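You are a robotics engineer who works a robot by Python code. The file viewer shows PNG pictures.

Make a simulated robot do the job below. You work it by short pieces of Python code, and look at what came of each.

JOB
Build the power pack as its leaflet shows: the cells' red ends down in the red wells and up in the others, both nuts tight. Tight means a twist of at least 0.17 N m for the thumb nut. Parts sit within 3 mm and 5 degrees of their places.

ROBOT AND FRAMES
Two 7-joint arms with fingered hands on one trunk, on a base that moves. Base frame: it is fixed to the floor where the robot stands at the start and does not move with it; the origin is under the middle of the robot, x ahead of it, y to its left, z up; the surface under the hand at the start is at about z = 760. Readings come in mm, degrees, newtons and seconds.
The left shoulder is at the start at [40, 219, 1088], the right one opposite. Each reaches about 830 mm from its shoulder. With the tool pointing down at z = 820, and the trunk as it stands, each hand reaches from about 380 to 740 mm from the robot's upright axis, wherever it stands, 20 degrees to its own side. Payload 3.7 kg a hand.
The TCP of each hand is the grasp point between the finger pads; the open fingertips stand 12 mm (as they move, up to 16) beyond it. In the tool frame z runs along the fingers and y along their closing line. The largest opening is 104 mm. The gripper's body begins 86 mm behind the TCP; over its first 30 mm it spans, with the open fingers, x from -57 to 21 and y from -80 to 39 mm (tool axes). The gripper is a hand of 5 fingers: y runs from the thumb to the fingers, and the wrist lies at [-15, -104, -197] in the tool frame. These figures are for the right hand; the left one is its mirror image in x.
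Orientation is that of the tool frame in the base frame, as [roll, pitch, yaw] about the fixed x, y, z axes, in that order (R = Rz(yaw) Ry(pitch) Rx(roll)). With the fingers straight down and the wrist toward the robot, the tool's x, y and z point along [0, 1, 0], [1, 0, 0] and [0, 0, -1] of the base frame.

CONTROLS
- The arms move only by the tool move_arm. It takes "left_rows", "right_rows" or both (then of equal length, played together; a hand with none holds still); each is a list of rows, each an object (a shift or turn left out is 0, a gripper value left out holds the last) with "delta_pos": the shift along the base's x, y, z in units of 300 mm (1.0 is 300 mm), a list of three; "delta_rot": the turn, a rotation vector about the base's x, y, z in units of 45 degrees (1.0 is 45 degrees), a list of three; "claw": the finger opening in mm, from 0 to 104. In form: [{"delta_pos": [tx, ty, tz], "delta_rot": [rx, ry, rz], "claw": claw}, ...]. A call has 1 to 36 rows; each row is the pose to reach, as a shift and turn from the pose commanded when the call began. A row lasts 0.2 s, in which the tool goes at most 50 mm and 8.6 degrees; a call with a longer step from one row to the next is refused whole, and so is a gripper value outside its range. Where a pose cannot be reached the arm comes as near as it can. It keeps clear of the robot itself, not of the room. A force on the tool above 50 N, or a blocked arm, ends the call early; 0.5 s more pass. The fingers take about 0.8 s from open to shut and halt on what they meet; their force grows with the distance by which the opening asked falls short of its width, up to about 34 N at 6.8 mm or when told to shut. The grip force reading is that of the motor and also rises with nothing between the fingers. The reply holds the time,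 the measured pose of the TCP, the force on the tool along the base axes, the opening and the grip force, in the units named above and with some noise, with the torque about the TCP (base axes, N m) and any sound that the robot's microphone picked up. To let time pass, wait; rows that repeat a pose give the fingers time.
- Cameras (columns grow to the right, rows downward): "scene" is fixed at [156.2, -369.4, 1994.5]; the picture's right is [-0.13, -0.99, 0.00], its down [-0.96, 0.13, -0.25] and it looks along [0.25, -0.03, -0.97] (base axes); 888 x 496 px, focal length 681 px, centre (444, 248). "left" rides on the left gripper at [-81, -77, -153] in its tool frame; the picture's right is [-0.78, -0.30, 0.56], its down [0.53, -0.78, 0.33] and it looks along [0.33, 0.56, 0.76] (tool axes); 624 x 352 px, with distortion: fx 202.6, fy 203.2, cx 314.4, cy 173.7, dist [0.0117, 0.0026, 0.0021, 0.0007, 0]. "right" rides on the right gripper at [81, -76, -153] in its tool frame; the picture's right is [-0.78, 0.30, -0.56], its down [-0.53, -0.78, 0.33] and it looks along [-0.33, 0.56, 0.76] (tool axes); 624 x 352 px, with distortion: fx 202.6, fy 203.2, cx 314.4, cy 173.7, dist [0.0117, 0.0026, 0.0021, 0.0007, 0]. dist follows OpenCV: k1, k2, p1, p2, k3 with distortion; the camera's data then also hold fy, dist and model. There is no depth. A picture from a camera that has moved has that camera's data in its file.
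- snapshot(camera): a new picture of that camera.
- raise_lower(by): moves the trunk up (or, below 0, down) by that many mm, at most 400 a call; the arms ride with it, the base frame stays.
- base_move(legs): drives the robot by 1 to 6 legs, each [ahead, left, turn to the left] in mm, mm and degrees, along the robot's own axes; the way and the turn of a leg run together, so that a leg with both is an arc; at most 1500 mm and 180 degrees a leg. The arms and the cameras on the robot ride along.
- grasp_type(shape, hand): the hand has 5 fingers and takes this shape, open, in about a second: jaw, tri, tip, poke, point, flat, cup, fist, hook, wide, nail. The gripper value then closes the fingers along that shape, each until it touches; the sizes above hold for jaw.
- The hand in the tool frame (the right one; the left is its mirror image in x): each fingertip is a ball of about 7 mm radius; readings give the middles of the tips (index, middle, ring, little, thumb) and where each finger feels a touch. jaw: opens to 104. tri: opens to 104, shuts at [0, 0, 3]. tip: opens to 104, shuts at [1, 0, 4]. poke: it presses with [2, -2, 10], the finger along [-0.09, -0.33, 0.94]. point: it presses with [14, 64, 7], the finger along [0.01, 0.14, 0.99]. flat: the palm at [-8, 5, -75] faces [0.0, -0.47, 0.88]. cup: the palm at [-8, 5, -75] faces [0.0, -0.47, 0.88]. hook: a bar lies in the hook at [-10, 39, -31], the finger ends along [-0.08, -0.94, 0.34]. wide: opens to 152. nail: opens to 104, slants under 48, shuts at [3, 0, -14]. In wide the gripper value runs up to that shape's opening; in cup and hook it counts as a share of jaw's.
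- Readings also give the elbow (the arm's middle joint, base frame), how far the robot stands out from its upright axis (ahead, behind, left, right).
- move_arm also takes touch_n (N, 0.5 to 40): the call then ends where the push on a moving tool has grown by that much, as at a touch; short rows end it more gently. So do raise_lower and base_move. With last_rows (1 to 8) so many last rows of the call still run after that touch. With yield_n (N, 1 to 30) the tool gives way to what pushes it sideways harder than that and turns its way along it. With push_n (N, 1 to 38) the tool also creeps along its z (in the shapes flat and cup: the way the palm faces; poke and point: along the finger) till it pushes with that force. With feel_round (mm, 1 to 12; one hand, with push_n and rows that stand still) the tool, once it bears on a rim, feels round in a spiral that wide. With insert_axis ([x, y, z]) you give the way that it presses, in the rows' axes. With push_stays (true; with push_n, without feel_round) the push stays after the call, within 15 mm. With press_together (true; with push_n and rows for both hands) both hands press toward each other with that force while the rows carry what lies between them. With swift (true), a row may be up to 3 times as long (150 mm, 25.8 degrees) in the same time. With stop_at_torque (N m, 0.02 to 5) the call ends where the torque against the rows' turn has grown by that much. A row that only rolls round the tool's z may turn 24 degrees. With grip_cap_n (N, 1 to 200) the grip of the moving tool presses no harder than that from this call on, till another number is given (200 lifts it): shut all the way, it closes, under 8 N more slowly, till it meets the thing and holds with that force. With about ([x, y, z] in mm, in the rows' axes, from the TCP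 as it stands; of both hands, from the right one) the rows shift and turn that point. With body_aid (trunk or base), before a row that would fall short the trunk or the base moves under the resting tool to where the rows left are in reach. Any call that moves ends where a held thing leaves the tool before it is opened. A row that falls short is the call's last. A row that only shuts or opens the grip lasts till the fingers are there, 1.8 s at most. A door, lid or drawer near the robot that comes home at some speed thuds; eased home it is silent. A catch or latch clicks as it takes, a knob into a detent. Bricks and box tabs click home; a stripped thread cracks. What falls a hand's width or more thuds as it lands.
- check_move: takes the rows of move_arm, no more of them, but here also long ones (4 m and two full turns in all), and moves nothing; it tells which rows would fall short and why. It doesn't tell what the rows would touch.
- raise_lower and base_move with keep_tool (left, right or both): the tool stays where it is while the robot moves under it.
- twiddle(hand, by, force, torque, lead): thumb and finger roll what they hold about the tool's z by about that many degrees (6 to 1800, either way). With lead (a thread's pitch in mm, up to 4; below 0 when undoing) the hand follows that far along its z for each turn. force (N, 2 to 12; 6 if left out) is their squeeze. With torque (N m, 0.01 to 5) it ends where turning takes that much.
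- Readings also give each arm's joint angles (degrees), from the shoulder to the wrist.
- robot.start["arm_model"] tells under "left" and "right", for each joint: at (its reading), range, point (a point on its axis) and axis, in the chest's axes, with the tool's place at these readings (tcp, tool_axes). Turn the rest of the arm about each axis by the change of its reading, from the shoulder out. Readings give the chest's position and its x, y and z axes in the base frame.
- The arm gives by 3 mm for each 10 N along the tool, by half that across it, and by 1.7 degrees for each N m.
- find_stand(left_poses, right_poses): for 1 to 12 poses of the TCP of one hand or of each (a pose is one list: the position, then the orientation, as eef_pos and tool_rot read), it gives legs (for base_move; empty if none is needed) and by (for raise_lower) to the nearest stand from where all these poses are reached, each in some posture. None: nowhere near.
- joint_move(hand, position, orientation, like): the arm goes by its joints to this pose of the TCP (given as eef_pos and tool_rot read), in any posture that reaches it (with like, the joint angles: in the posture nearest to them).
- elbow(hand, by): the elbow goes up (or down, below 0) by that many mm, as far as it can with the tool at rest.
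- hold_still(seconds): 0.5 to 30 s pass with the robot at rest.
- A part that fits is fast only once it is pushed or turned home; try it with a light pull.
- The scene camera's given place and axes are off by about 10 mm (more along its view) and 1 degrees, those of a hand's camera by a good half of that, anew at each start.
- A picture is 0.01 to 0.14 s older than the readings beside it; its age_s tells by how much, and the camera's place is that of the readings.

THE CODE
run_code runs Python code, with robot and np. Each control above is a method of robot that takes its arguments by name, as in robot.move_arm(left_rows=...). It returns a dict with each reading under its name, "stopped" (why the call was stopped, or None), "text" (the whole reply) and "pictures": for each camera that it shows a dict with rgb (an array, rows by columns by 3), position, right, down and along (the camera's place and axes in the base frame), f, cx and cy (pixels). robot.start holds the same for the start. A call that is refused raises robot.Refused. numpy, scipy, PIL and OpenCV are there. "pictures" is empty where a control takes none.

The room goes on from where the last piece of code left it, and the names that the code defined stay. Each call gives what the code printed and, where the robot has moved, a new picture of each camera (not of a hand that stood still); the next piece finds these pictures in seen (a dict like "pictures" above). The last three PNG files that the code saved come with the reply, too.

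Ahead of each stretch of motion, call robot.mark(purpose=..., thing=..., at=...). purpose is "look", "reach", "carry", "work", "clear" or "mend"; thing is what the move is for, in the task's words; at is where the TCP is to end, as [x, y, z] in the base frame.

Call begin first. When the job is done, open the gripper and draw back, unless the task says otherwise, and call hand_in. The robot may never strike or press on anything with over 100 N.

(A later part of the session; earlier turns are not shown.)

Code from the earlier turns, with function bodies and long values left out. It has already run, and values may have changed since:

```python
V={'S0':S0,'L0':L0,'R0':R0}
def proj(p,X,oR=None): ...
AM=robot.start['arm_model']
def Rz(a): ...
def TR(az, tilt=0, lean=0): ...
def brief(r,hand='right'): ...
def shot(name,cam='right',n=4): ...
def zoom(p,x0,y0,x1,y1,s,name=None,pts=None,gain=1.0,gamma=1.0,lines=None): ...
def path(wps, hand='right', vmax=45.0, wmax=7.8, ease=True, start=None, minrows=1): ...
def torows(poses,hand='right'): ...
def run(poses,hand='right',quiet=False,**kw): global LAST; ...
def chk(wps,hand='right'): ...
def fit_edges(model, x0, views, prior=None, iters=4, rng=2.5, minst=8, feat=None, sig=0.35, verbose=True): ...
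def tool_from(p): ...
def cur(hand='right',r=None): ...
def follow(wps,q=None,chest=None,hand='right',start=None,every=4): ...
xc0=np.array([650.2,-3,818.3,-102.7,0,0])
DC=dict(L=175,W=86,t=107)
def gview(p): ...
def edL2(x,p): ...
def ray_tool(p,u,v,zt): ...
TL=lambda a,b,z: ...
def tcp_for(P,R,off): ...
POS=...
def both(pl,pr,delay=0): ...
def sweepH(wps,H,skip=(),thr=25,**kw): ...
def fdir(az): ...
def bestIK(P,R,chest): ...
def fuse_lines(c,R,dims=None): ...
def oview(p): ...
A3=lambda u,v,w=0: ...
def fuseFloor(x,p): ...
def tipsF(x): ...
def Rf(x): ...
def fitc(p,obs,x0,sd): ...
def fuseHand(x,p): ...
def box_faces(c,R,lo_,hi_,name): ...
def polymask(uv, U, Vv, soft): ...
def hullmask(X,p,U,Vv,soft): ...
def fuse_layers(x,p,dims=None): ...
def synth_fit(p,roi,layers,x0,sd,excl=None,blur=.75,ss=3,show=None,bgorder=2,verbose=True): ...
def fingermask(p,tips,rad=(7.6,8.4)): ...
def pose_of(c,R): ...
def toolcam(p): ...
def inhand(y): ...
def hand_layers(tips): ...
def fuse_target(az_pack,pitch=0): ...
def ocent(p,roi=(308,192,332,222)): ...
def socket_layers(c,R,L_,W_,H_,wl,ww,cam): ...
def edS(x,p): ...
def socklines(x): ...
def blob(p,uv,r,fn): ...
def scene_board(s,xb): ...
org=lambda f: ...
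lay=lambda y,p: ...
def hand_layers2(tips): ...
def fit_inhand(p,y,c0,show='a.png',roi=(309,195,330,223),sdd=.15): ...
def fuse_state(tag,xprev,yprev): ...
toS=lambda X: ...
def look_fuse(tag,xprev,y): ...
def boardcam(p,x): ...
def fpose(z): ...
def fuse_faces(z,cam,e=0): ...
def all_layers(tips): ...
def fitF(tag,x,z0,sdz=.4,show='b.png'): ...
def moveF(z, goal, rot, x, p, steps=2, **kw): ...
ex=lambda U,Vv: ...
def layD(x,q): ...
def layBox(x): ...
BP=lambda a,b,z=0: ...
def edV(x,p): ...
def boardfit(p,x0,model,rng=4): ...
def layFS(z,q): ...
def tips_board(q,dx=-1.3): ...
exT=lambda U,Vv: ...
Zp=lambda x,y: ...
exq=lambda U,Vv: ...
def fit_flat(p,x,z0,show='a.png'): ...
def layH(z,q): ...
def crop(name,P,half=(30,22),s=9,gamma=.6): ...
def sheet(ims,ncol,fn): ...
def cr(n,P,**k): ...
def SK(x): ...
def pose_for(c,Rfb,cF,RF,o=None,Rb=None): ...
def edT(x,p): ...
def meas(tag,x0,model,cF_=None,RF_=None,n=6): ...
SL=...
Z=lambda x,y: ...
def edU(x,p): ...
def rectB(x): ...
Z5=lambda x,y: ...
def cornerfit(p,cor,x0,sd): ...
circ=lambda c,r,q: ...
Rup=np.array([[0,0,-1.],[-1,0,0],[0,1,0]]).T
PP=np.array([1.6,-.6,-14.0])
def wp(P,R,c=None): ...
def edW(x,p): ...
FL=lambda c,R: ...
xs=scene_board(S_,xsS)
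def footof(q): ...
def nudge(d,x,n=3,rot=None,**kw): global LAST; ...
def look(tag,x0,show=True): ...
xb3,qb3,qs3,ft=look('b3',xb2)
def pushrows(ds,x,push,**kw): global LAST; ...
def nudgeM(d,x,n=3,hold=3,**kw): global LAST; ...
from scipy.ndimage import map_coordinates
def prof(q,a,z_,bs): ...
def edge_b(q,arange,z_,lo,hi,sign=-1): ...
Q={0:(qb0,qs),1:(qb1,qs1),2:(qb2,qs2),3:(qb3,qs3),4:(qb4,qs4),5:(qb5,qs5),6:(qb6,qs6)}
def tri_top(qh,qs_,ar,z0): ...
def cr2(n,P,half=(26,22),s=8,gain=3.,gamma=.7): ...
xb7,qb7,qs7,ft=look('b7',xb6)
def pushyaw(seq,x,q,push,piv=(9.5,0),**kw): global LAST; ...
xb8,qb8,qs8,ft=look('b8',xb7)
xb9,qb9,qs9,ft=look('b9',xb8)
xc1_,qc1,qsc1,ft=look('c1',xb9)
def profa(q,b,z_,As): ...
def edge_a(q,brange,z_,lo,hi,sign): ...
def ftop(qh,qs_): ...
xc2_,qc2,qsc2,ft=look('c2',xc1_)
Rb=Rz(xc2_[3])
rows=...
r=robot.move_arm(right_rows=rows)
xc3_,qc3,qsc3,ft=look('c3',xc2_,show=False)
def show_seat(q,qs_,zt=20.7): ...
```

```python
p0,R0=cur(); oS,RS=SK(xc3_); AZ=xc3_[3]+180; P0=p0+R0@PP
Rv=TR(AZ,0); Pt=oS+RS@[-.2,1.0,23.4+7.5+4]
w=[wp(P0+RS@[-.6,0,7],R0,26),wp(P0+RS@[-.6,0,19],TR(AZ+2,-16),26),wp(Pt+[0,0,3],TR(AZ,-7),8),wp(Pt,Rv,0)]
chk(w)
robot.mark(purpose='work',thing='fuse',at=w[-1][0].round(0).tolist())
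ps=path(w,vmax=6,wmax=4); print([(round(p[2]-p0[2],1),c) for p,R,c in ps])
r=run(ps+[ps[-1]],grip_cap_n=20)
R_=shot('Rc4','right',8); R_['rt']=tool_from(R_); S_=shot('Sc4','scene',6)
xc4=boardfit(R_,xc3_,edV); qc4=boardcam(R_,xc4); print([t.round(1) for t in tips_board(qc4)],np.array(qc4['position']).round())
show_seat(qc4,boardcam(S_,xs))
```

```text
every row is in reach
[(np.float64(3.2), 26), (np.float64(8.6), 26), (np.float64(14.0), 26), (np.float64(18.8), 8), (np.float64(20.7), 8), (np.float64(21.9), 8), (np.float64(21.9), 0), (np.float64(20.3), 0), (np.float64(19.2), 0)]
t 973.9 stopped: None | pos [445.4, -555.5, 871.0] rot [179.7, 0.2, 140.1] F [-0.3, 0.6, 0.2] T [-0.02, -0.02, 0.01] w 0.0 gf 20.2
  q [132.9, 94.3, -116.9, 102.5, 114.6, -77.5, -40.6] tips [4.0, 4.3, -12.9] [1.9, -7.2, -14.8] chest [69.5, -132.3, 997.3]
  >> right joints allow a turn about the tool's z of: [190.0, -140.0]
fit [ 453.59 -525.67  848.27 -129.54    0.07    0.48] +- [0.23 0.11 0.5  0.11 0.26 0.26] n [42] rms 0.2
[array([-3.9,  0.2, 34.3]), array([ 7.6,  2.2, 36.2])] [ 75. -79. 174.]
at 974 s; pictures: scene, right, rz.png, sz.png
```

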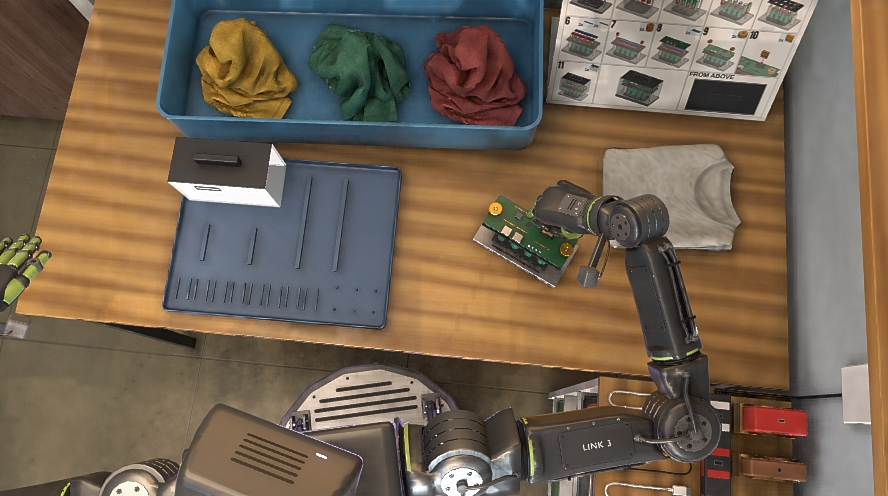

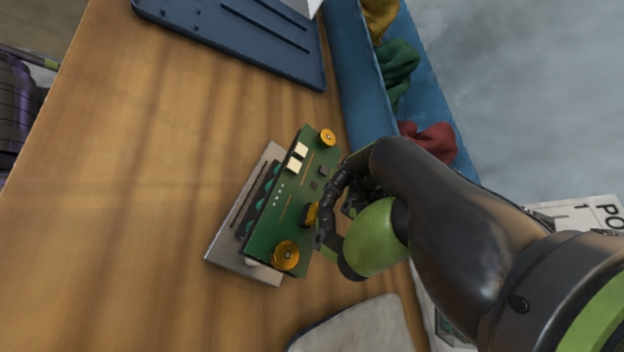

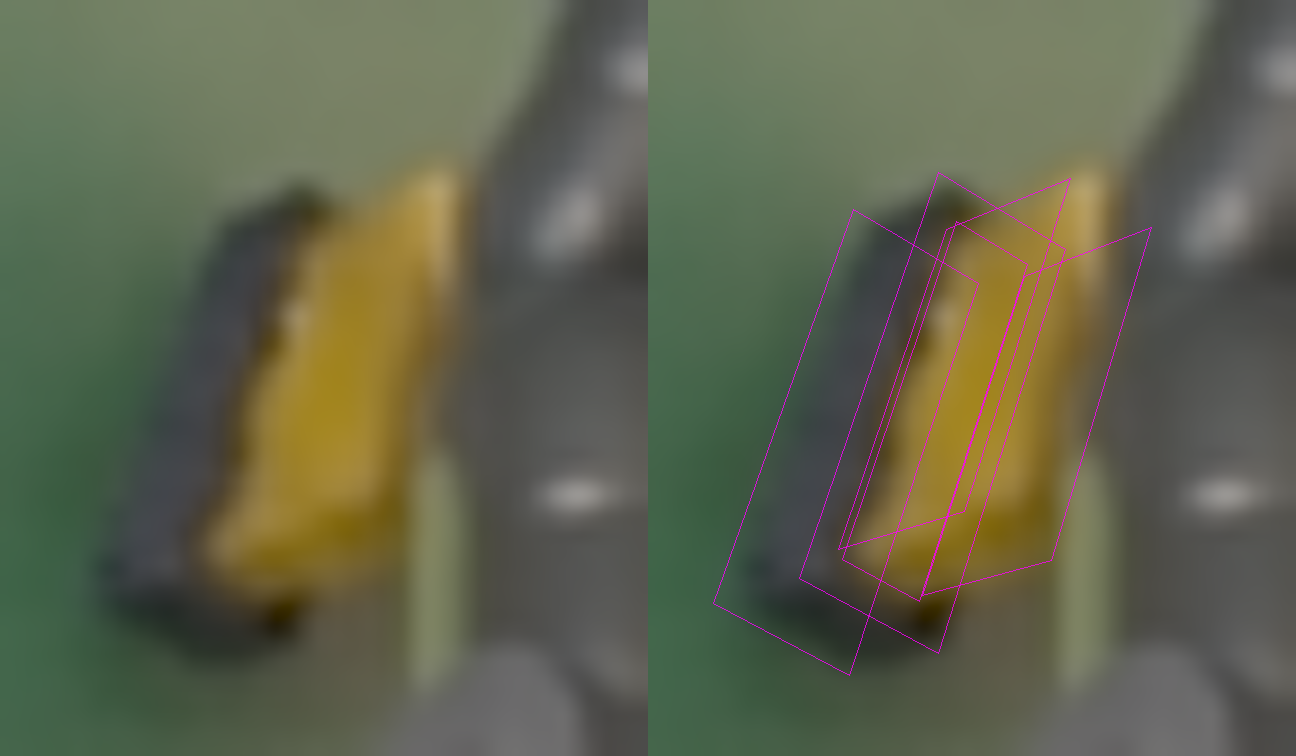

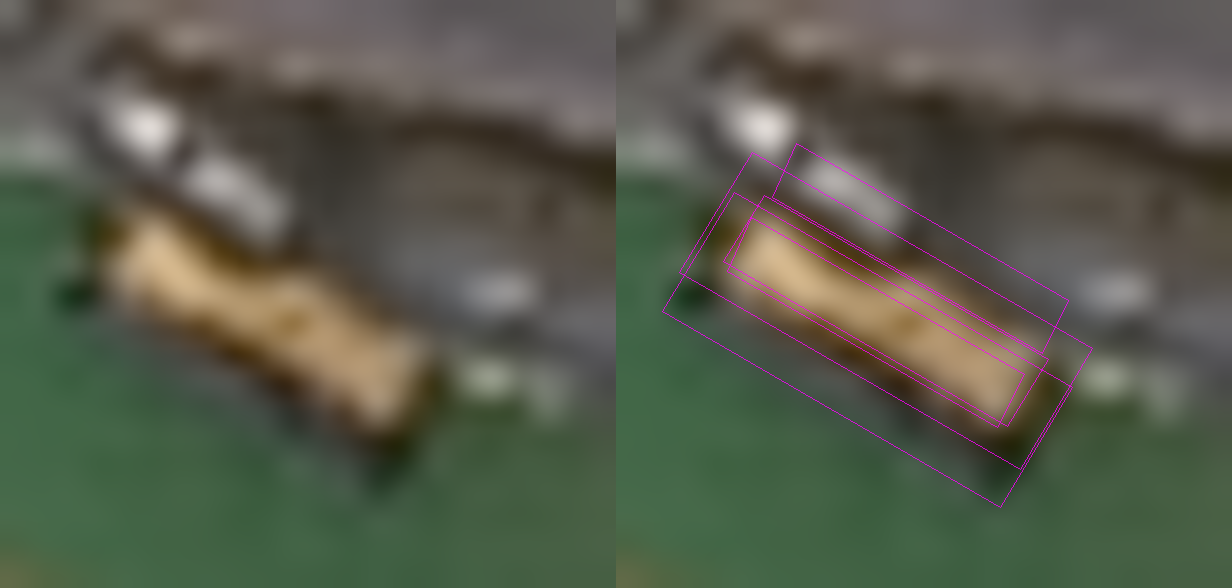

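```python
robot.mark(purpose='work',thing='fuse',at=(cur()[0]+[0,0,-7]).round(0).tolist())
r=pushrows([(0,0),(.2,-.2),(.6,-.5),(1,-.9),(1.3,-1.2)]+[(1.3,-1.2)]*6,xc4,15)
print((np.array(r['right_mean force'])@Rz(xb3[3])).round(1), r.get('sounds'), [l for l in r['text'].split('\n') if 'sound' in l or 'hear' in l])
R_=shot('Rc5','right',6); R_['rt']=tool_from(R_); S_=shot('Sc5','scene',4)
xc5=boardfit(R_,xc4,edV); qc5=boardcam(R_,xc5); print([t.round(1) for t in tips_board(qc5)],np.array(qc5['position']).round(1))
show_seat(qc5,boardcam(S_,xs))
```

```text
t 976.2 stopped: None | pos [443.8, -555.3, 863.0] rot [179.2, 0.4, 140.1] F [-0.6, 0.0, 15.0] T [0.13, 0.04, -0.03] w 0.0 gf 20.4
  q [131.7, 95.2, -117.1, 103.1, 114.4, -75.9, -41.4] tips [3.5, 3.4, -14.9] [1.9, -5.4, -16.2] chest [67.3, -129.7, 995.7]
  >> left_mean force: [0.04, -0.33, 0.05]
  >> right_mean force: [-0.46, 0.44, 14.64]
  >> right joints allow a turn about the tool's z of: [190.0, -140.0]
  >> heard: snap
[-0.  -0.6 14.6] None ['heard: snap']
fit [ 453.38 -525.99  848.99 -129.37    0.09    0.5 ] +- [0.26 0.11 0.55 0.12 0.26 0.28] n [40] rms 0.17
[array([-3.2, -1.7, 27.9]), array([ 5.6, -0.2, 29.2])] [ 76.5 -82.3 164.7]
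at 976 s; pictures: scene, right, rz.png, sz.png
```

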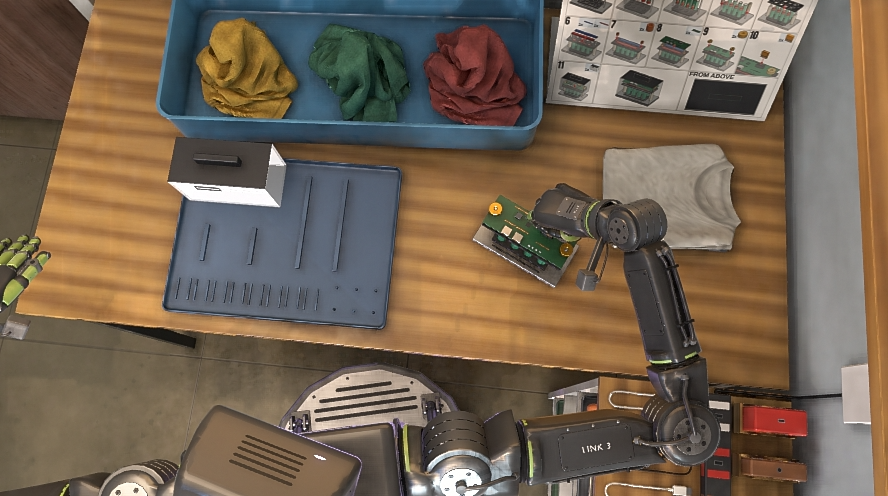

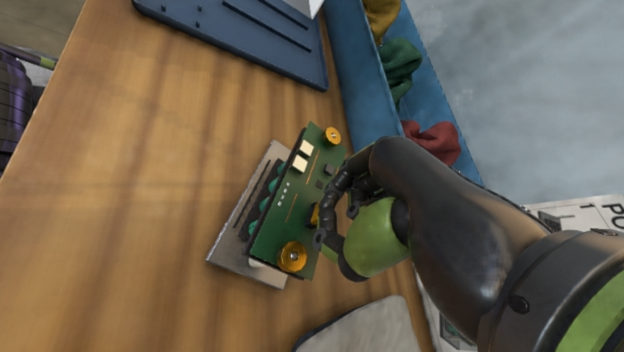

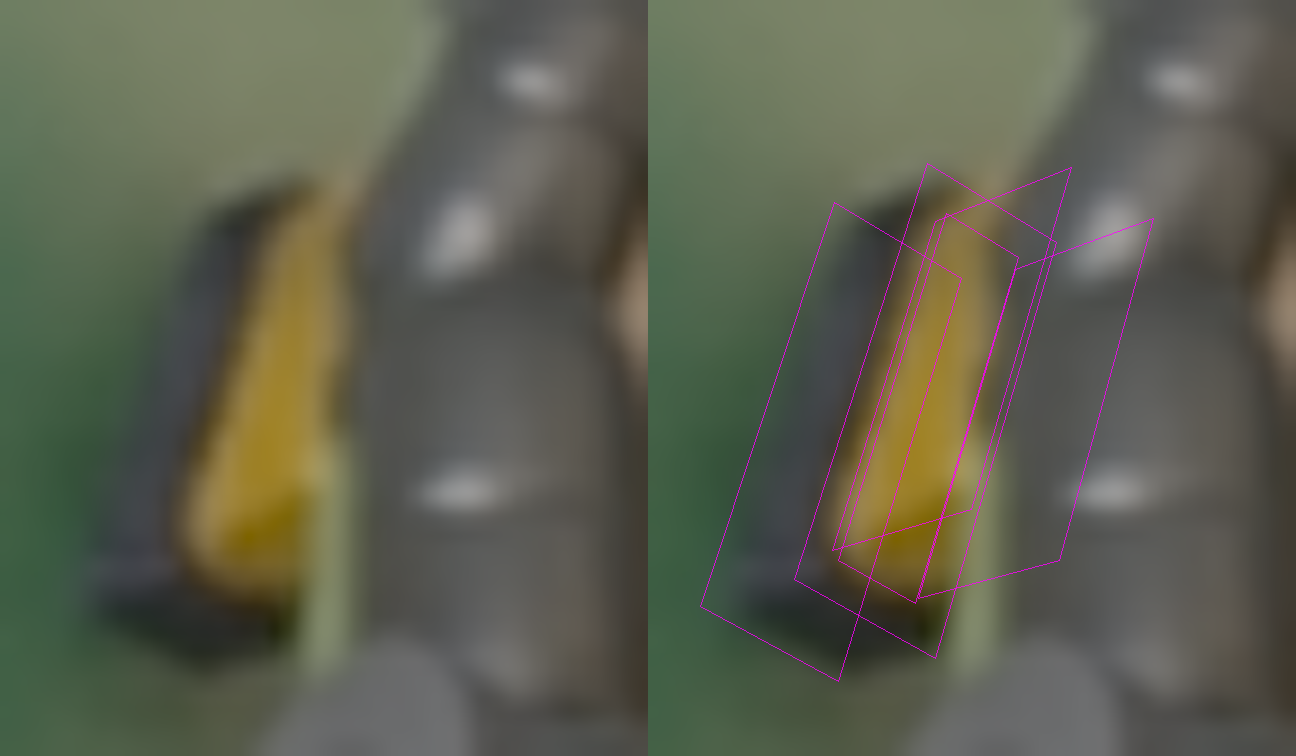

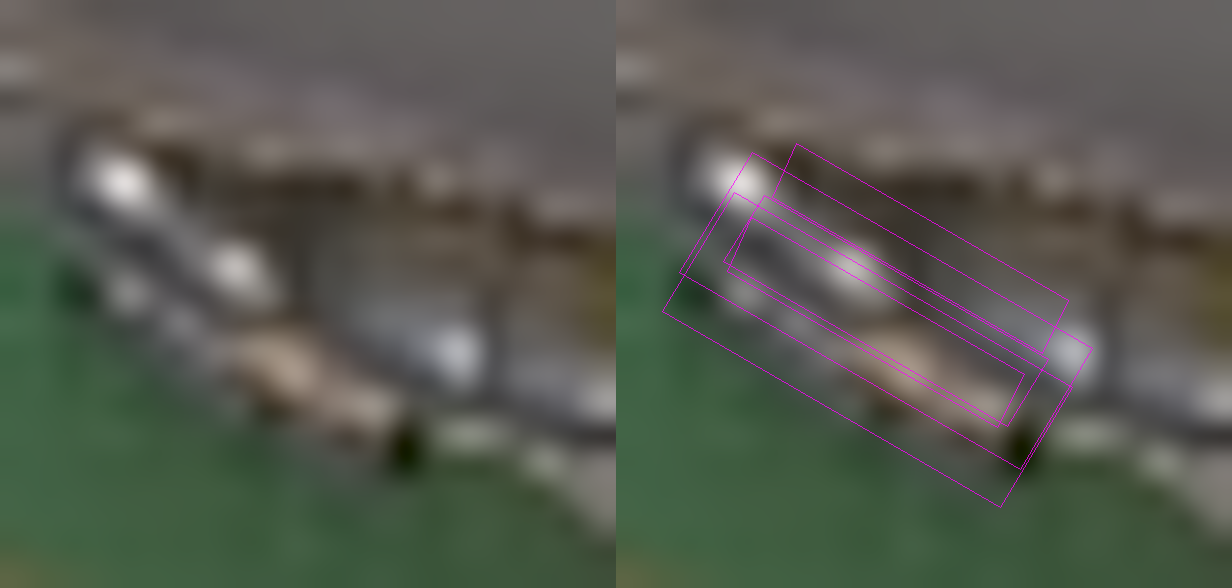

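```python
p0,R0=cur(); oS,RS=SK(xc5)
Rb=RS; print('pinch now',((p0+R0@PP-oS)@RS).round(1))
robot.mark(purpose='reach',thing='fuse',at=(p0+[0,0,-9]).round(0).tolist())
rows=[{'delta_pos':(Rb@np.array([da,db,dz])/300).tolist(),'claw':c_} for da,db,dz,c_ in ((-.8,.3,5,0),(-1.5,.5,9.5,0),(-1.5,.5,11,27),(-1.5,.5,9,27))]
r=robot.move_arm(right_rows=rows); LAST=r; brief(r,'right')
R_=shot('Rc6','right',8); R_['rt']=tool_from(R_); S_=shot('Sc6','scene',8)
xc6=boardfit(R_,xc4,edV); qc6=boardcam(R_,xc6); print([t.round(1) for t in tips_board(qc6)],np.array(qc6['position']).round(1))
show_seat(qc6,boardcam(S_,xs))
```

```text
pinch now [ 1.2 -0.9 27.3]
t 977.5 stopped: None | pos [445.4, -555.0, 861.5] rot [-180.0, 0.1, 140.0] F [0.4, 0.5, 0.2] T [0.0, 0.01, 0.02] w 26.6 gf 0.0
  q [131.3, 94.7, -116.6, 103.2, 114.1, -76.3, -40.7] tips [2.4, 19.8, -14.5] [2.2, -22.0, -14.3] chest [68.5, -131.0, 996.6]
  >> right joints allow a turn about the tool's z of: [190.0, -140.0]
fit [ 452.53 -525.47  849.68 -131.55   -0.01    0.71] +- [0.24 0.12 0.51 0.12 0.26 0.27] n [36] rms 0.26
[array([-21.6,   3.3,  27.8]), array([20.1,  4.7, 28.1])] [ 75.  -74.7 166.8]
at 977 s; pictures: scene, right, rz.png, sz.png
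```

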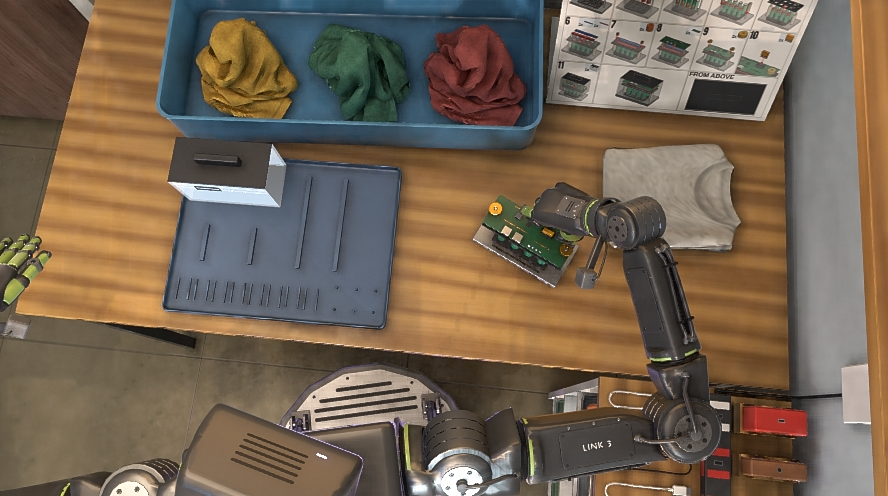

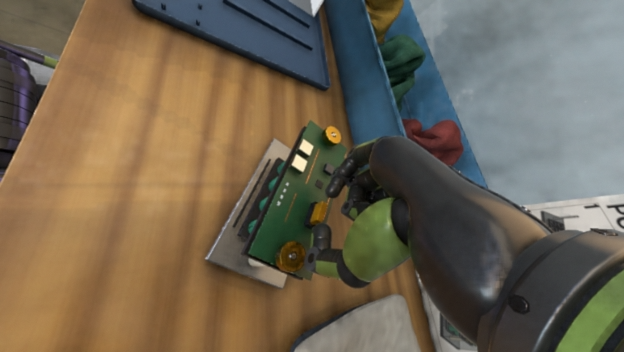

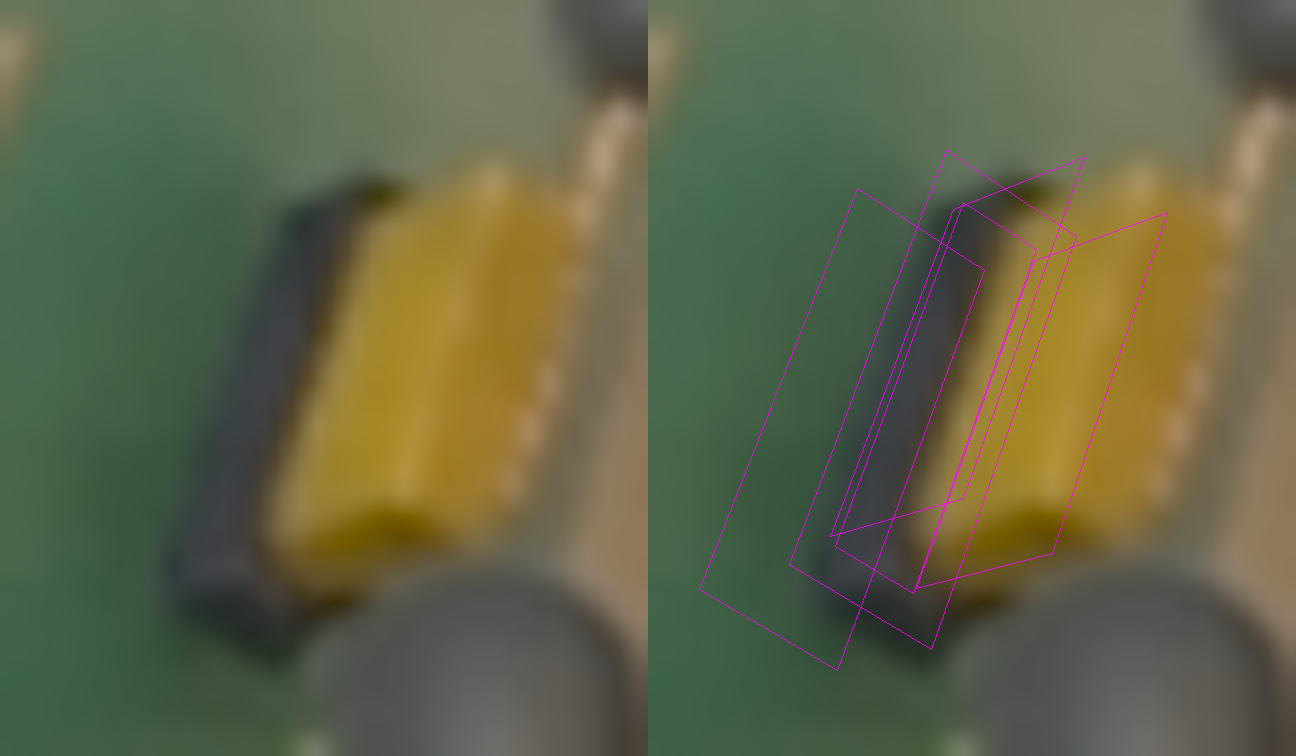

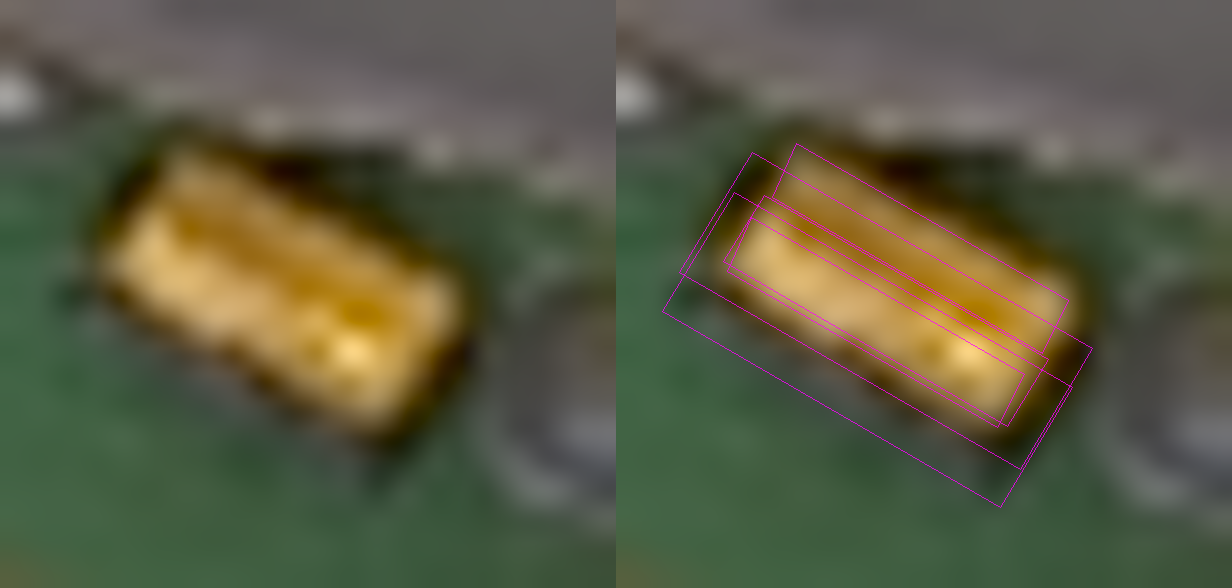

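```python
best=None
for db in (-2,0,2):
    x0=xc4.copy(); x0[:3]=[454,-526.2,849.3]+RS@[0,db,0]; x0[3:]=[-129.7,0,.3]
    x=fit_edges(edV,x0,[gview(R_)],lambda y:(y-x0)/np.array([3,3,2,.3,.3,.3]),iters=9,rng=2.5,minst=5)
    q=boardcam(R_,x); print([t.round(1) for t in tips_board(q)])
    if best is None or db==0: best=x
xc6=best; qc6=boardcam(R_,xc6); show_seat(qc6,boardcam(S_,xs))
zoom(R_,230,110,370,300,5,'sz.png',gamma=.7,lines=rectB(xc6)[:1])
```

```text
fit [ 452.43 -525.31  850.14 -131.14    0.17    0.7 ] +- [0.24 0.12 0.52 0.11 0.26 0.27] n [36] rms 0.38
[array([-21.5,   3.5,  27.3]), array([20.3,  4.6, 27.6])]
fit [ 454.97 -526.42  850.42 -129.5    -0.01    0.23] +- [0.24 0.11 0.5  0.11 0.26 0.26] n [41] rms 0.2
[array([-20.1,   0.5,  27. ]), array([21.7,  0.4, 26.9])]
fit [ 454.99 -526.43  850.38 -129.5    -0.01    0.24] +- [0.24 0.11 0.5  0.11 0.25 0.26] n [41] rms 0.19
[array([-20.1,   0.5,  27. ]), array([21.7,  0.4, 27. ])]
at 977 s; pictures: rz.png, sz.png
```

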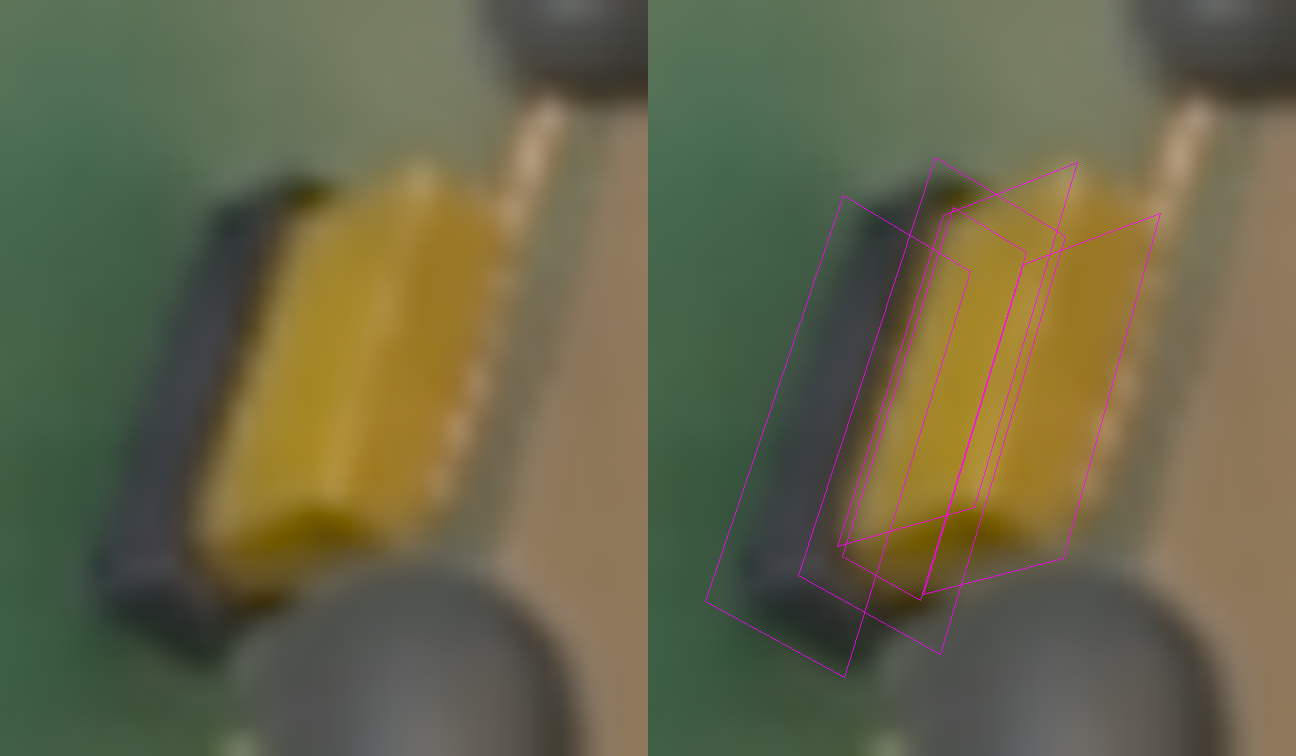

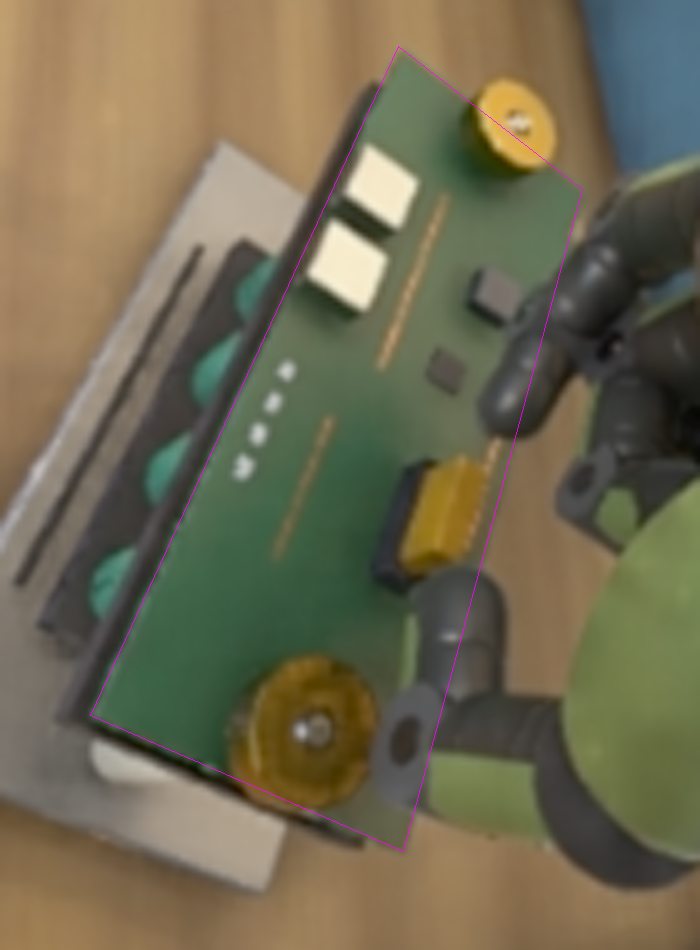

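```python
Rb=Rz(xc6[3])
rows=[{'delta_pos':(Rb@np.array([da,db,dz])/300).tolist(),'claw':c_} for da,db,dz,c_ in ((-.5,-.2,-3.5,26.6),(-.8,-.4,-7,23),(-.8,-.4,-8.5,23),(-.8,-.4,-8.5,0))]
r=robot.move_arm(right_rows=rows,grip_cap_n=4); LAST=r; brief(r,'right')
robot.mark(purpose='work',thing='fuse',at=(cur()[0]+[0,0,2]).round(0).tolist())
if r['right_width']>12:
    r=nudgeM([0,0,2.8],xc6,n=3,hold=3)
    S_=shot('Sc7','scene',6); R_=shot('Rc7','right',6); R_['rt']=tool_from(R_)
    x0=xc6.copy(); xc7=fit_edges(edV,x0,[gview(R_)],lambda y:(y-x0)/np.array([3,3,2,.3,.3,.3]),iters=9,rng=2.5,minst=5)
    qc7=boardcam(R_,xc7); print([t.round(1) for t in tips_board(qc7)]); show_seat(qc7,boardcam(S_,xs))
```

```text
t 979.5 stopped: None | pos [445.1, -554.3, 853.8] rot [179.9, 0.1, 140.0] F [0.3, -0.8, 1.3] T [0.05, 0.01, -0.02] w 13.7 gf 4.0
  q [130.4, 95.1, -117.2, 103.6, 113.8, -75.0, -41.3] tips [2.7, 13.9, -13.8] [2.9, -15.8, -15.6] chest [68.4, -131.1, 996.6]
  >> right_touch: [[2.7, 9.2, -13.2], -, -, -, [2.4, -10.7, -14.5]]
  >> right joints allow a turn about the tool's z of: [190.0, -140.0]
t 980.8 stopped: None | pos [445.3, -554.6, 855.8] rot [179.9, 0.1, 140.0] F [-0.6, -1.6, -3.3] T [-0.02, 0.0, 0.02] w 13.2 gf 4.3
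  q [130.4, 95.0, -116.9, 103.5, 113.9, -75.3, -41.2] tips [2.7, 13.9, -13.8] [2.9, -15.8, -15.6] chest [68.6, -131.4, 996.6]
  >> left_mean force: [0.1, 0.22, -0.27]
  >> right_mean force: [-0.9, -0.37, -3.74]
  >> right_touch: [[2.6, 9.0, -12.8], -, -, -, [3.2, -10.0, -15.2]]
  >> right joints allow a turn about the tool's z of: [190.0, -140.0]
F board [ 0.86 -0.46 -3.74]
fit [ 454.23 -526.29  850.17 -129.54   -0.02    0.11] +- [0.23 0.1  0.49 0.1  0.25 0.26] n [42] rms 0.22
[array([-14.5,   0.5,  18.9]), array([15.2,  0.1, 20.6])]
at 981 s; pictures: scene, right, rz.png, sz.png
```

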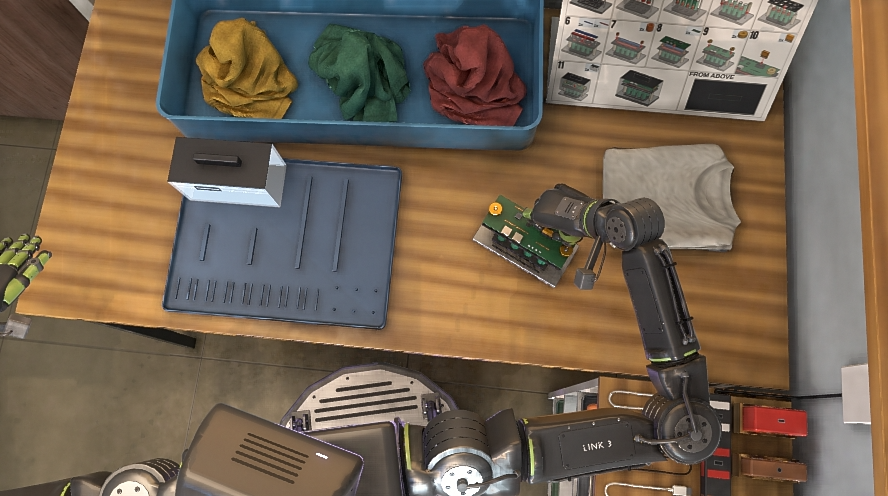

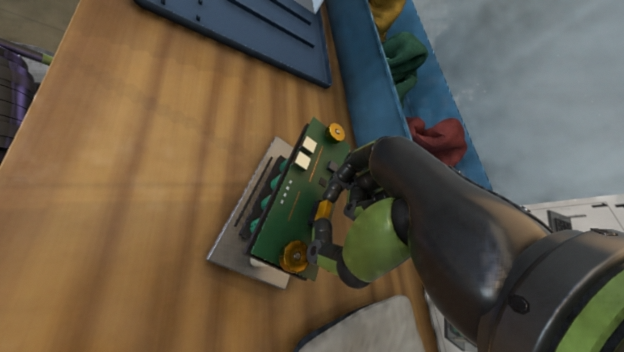

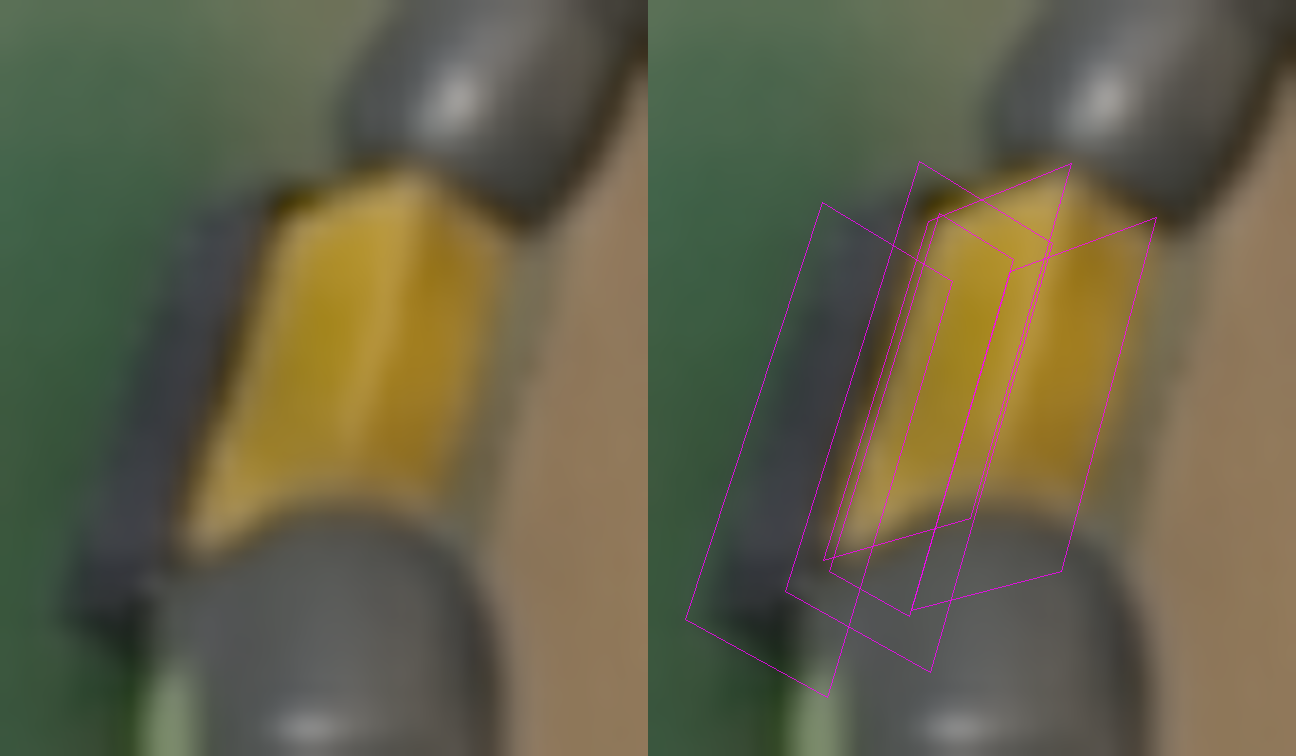

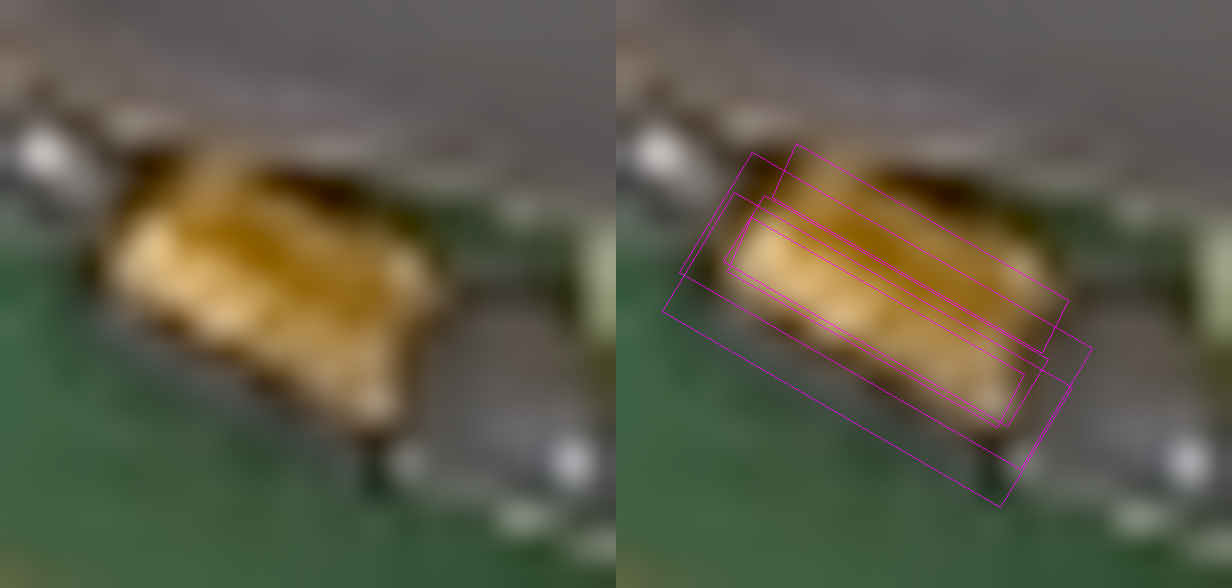

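```python
print(POS); print(xc0,DC)
S_=shot('Sc8','scene',8)
zoom(S_,545,60,785,125,5,'a.png')
zoom(S_,155,128,300,218,8,'b.png')
zoom(V['Ra2'],285,0,530,90,5,'c.png')
```

```text
{'drag0': (array([ 597.52, -106.78,  788.65]), array([[ 0.26,  0.96, -0.11],
       [ 0.96, -0.24,  0.14],
       [ 0.1 , -0.14, -0.98]])), 'drag1': (array([469.56, -60.52, 788.65]), array([[ 0.26,  0.96, -0.11],
       [ 0.96, -0.24,  0.14],
       [ 0.1 , -0.14, -0.98]])), 'pick': (array([515.2 , -78.46, 761.97]), array([[-0.32,  0.92,  0.23],
       [ 0.75,  0.4 , -0.53],
       [-0.57,  0.  , -0.82]])), 'piv': (array([508.85, -93.34, 771.08]), array([[ 0.2 ,  0.98,  0.08],
       [ 0.9 , -0.22,  0.37],
       [ 0.37,  0.  , -0.93]])), 'ins-': (array([ 439.13, -554.68,  853.  ]), array([[ 0.77, -0.64,  0.  ],
       [-0.64, -0.77,  0.  ],
       [ 0.  ,  0.  , -1.  ]])), 'ins+': (array([ 442.98, -557.87,  853.  ]), array([[-0.77,  0.64,  0.  ],
       [ 0.64,  0.77,  0.  ],
       [ 0.  ,  0.  , -1.  ]])), 'cov': (array([650.,  -3., 887.]), array([[ 0.22,  0.98,  0.  ],
       [ 0.98, -0.22,  0.  ],
       [ 0.  ,  0.  , -1.  ]])), 'covup': (array([ 640.,  -30., 1000.]), array([[ 0.22,  0.98,  0.  ],
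       [ 0.98, -0.22,  0.  ],
       [ 0.  ,  0.  , -1.  ]])), 'cov2': (array([ 452., -526., 1005.]), array([[ 0.64,  0.77,  0.  ],
       [ 0.77, -0.64,  0.  ],
       [ 0.  ,  0.  , -1.  ]])), 'cov3': (array([ 452., -526.,  895.]), array([[ 0.64,  0.77,  0.  ],
       [ 0.77, -0.64,  0.  ],
       [ 0.  ,  0.  , -1.  ]]))}
[ 650.2   -3.   818.3 -102.7    0.     0. ] {'L': 175, 'W': 86, 't': 107}
at 981 s; pictures: a.png, b.png, c.png
```

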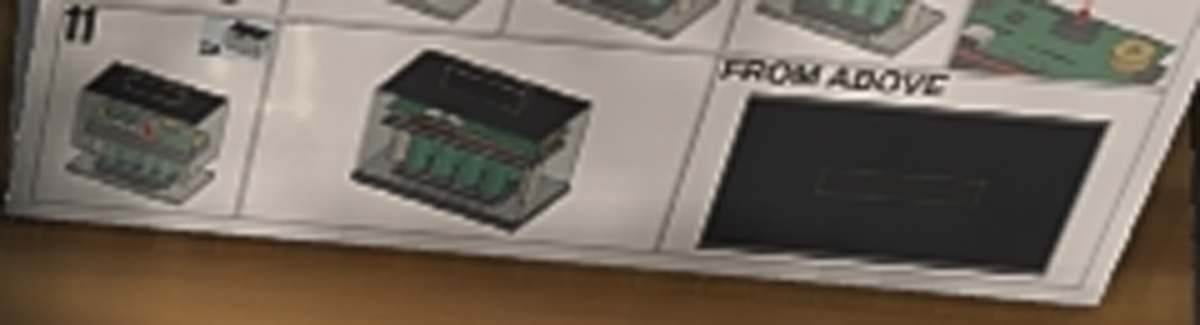

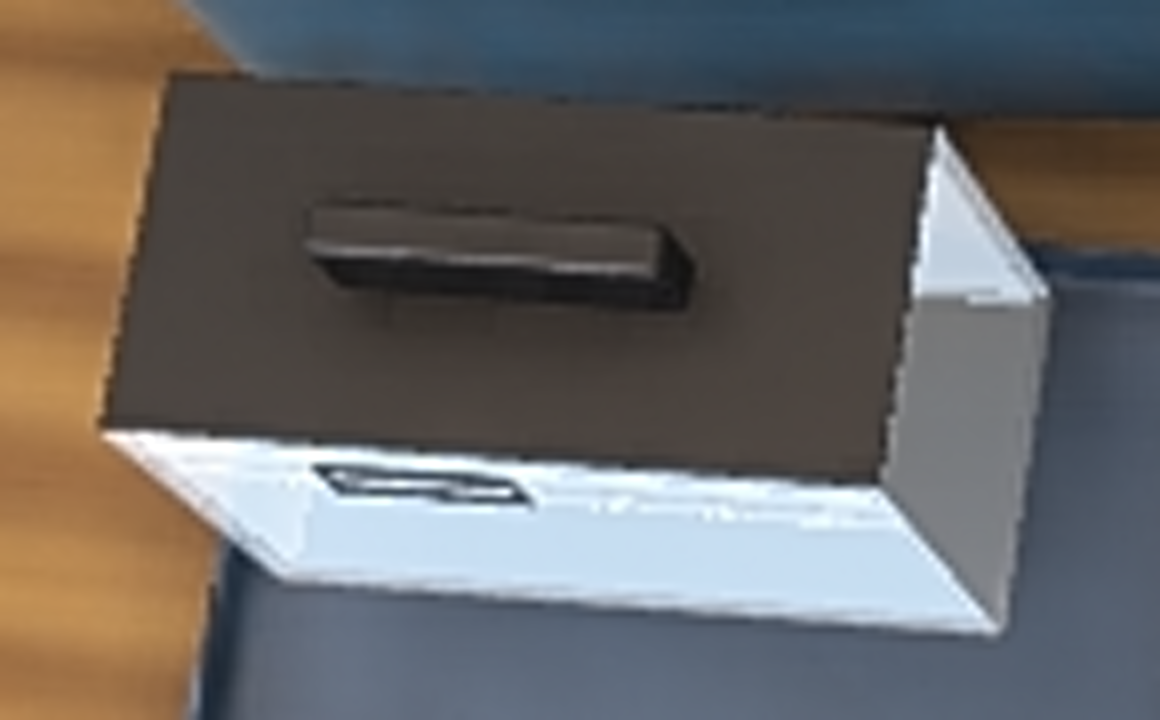

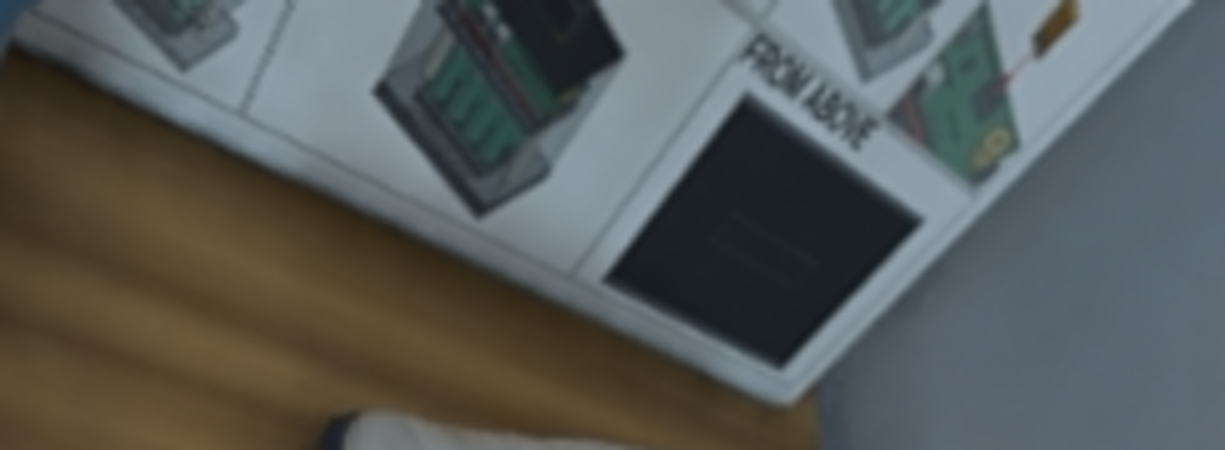

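```python
p0,R0=cur(); ch=np.array(LAST['chest position']); PCn=np.array([454.4,-526.2]); AZP=-39.7
Rc=TR(-12.7,0); Rp=TR(AZP,0); gC=np.array([650.2,-3,889.])
w1=[(p0+[0,0,25],R0,None),(np.array([470,-480,950.]),TR(35,0),None),(np.array([600,-130,965.]),TR(-5,0),None),(gC+[0,0,45],Rc,None),(gC,Rc,None)]
w2=[(gC+[0,0,40],Rc,None),(gC+[-30,-40,100],Rc,None),(np.array([500,-400,1010.]),TR(-33,0),None),(np.r_[PCn,1008],Rp,None),(np.r_[PCn,897],Rp,None)]
print(np.array(AM['right']['range']).round())
for dz in (0,70,140):
    print('trunk',dz); c_=ch+[0,0,dz]
    q=follow(w1,chest=c_,every=3); print('-'); q=follow(w2,q=q,chest=c_,start=(gC,Rc),every=5)
print(robot.check_move(right_rows=torows([(a,b,None) for a,b,_ in w1+w2],'right'))['text'])
```

```text
[[ -66.  170.]
 [ -23.  147.]
 [-147.  147.]
 [   2.  144.]
 [-164.  164.]
 [-115.  115.]
 [-172.  172.]]
trunk 0
[ 131.   94. -116.  102.  115.  -77.  -41.] err 0.0 elbow [ 108. -666.  987.] cam-forearm 92
[ 135.   68. -111.  116.   98.  -68.   26.] err 0.0 elbow [ 207. -636. 1088.] cam-forearm 109
[ 130.   22. -111.   97.   91.  -70.   74.] err 0.0 elbow [ 342. -450. 1186.] cam-forearm 109
[ 115.  -17. -114.   49.   92.  -75.   78.] err 0.0 elbow [ 380. -237. 1116.] cam-forearm 109
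[ 114.  -17. -114.   50.   91.  -74.   80.] err 0.0 elbow [ 383. -238. 1110.] cam-forearm 109
-
[ 115.  -17. -114.   49.   92.  -75.   78.] err 0.0 elbow [ 380. -237. 1116.] cam-forearm 109
[ 129.   -1. -109.   71.   96.  -82.   83.] err 0.0 elbow [ 357. -325. 1192.] cam-forearm 109
[ 138.   22. -112.   98.   96.  -85.   92.] err 0.0 elbow [ 314. -452. 1216.] cam-forearm 109
[ 146.   46. -118.  112.   93.  -90.   88.] err 0.0 elbow [ 245. -562. 1188.] cam-forearm 109
[ 156.   70. -123.  117.   85. -100.   74.] err 0.0 elbow [ 167. -641. 1107.] cam-forearm 109
[ 149.   82. -131.  129.   70.  -94.   80.] err 0.0 elbow [ 147. -661. 1040.] cam-forearm 109
trunk 70
[ 126.   97. -123.  104.  113.  -67.  -47.] err 0.0 elbow [  97. -666. 1047.] cam-forearm 96
[ 129.   71. -117.  122.   89.  -60.   29.] err 0.0 elbow [ 204. -644. 1135.] cam-forearm 109
[ 122.   23. -112.  102.   80.  -67.   82.] err 0.0 elbow [ 365. -455. 1220.] cam-forearm 109
[ 107.  -16. -113.   53.   83.  -72.   85.] err 0.0 elbow [ 396. -243. 1148.] cam-forearm 109
[ 106.  -16. -114.   53.   82.  -71.   86.] err 0.0 elbow [ 398. -243. 1140.] cam-forearm 109
-
[ 107.  -16. -113.   53.   83.  -72.   85.] err 0.0 elbow [ 396. -243. 1148.] cam-forearm 109
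[ 121.    1. -109.   79.   87.  -80.   92.] err 0.0 elbow [ 381. -334. 1227.] cam-forearm 109
[ 129.   24. -112.  105.   87.  -83.  100.] err 0.0 elbow [ 342. -461. 1250.] cam-forearm 109
[ 137.   49. -117.  120.   84.  -88.   96.] err 0.0 elbow [ 265. -575. 1225.] cam-forearm 109
[ 146.   76. -122.  126.   76.  -97.   79.] err 0.0 elbow [ 166. -653. 1138.] cam-forearm 109
[ 136.   86. -132.  132.   58.  -88.   85.] err 0.0 elbow [ 143. -664. 1087.] cam-forearm 109
trunk 140
[ 121.   95. -132.  102.  115.  -55.  -54.] err 0.0 elbow [ 101. -666. 1119.] cam-forearm 102
[ 122.   72. -123.  124.   77.  -51.   34.] err 0.0 elbow [ 208. -646. 1189.] cam-forearm 109
[ 113.   23. -113.  105.   68.  -67.   89.] err 0.0 elbow [ 386. -457. 1246.] cam-forearm 109
[  97.  -16. -113.   53.   73.  -70.   89.] err 0.0 elbow [ 405. -244. 1169.] cam-forearm 109
[  96.  -16. -114.   52.   72.  -69.   90.] err 0.0 elbow [ 406. -242. 1161.] cam-forearm 109
-
[  97.  -16. -113.   53.   73.  -70.   89.] err 0.0 elbow [ 405. -244. 1169.] cam-forearm 109
[ 112.    2. -108.   83.   77.  -80.   98.] err 0.0 elbow [ 404. -339. 1251.] cam-forearm 109
[ 119.   25. -111.  110.   76.  -84.  107.] err 0.0 elbow [ 369. -466. 1274.] cam-forearm 109
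[ 125.   51. -117.  125.   72.  -87.  103.] err 0.0 elbow [ 287. -583. 1255.] cam-forearm 109
[ 133.   81. -121.  131.   66.  -92.   84.] err 0.0 elbow [ 163. -659. 1177.] cam-forearm 109
[ 121.   85. -132.  131.   47.  -79.   93.] err 0.0 elbow [ 150. -663. 1148.] cam-forearm 109
every row is in reach
right fingertips at the last pose, as now bent (base frame): [[467.0, -533.0, 912.0], [447.0, -530.0, 954.0], [433.0, -541.0, 962.0], [426.0, -549.0, 967.0], [444.0, -513.0, 914.0]]
at 981 s; pictures: scene
```

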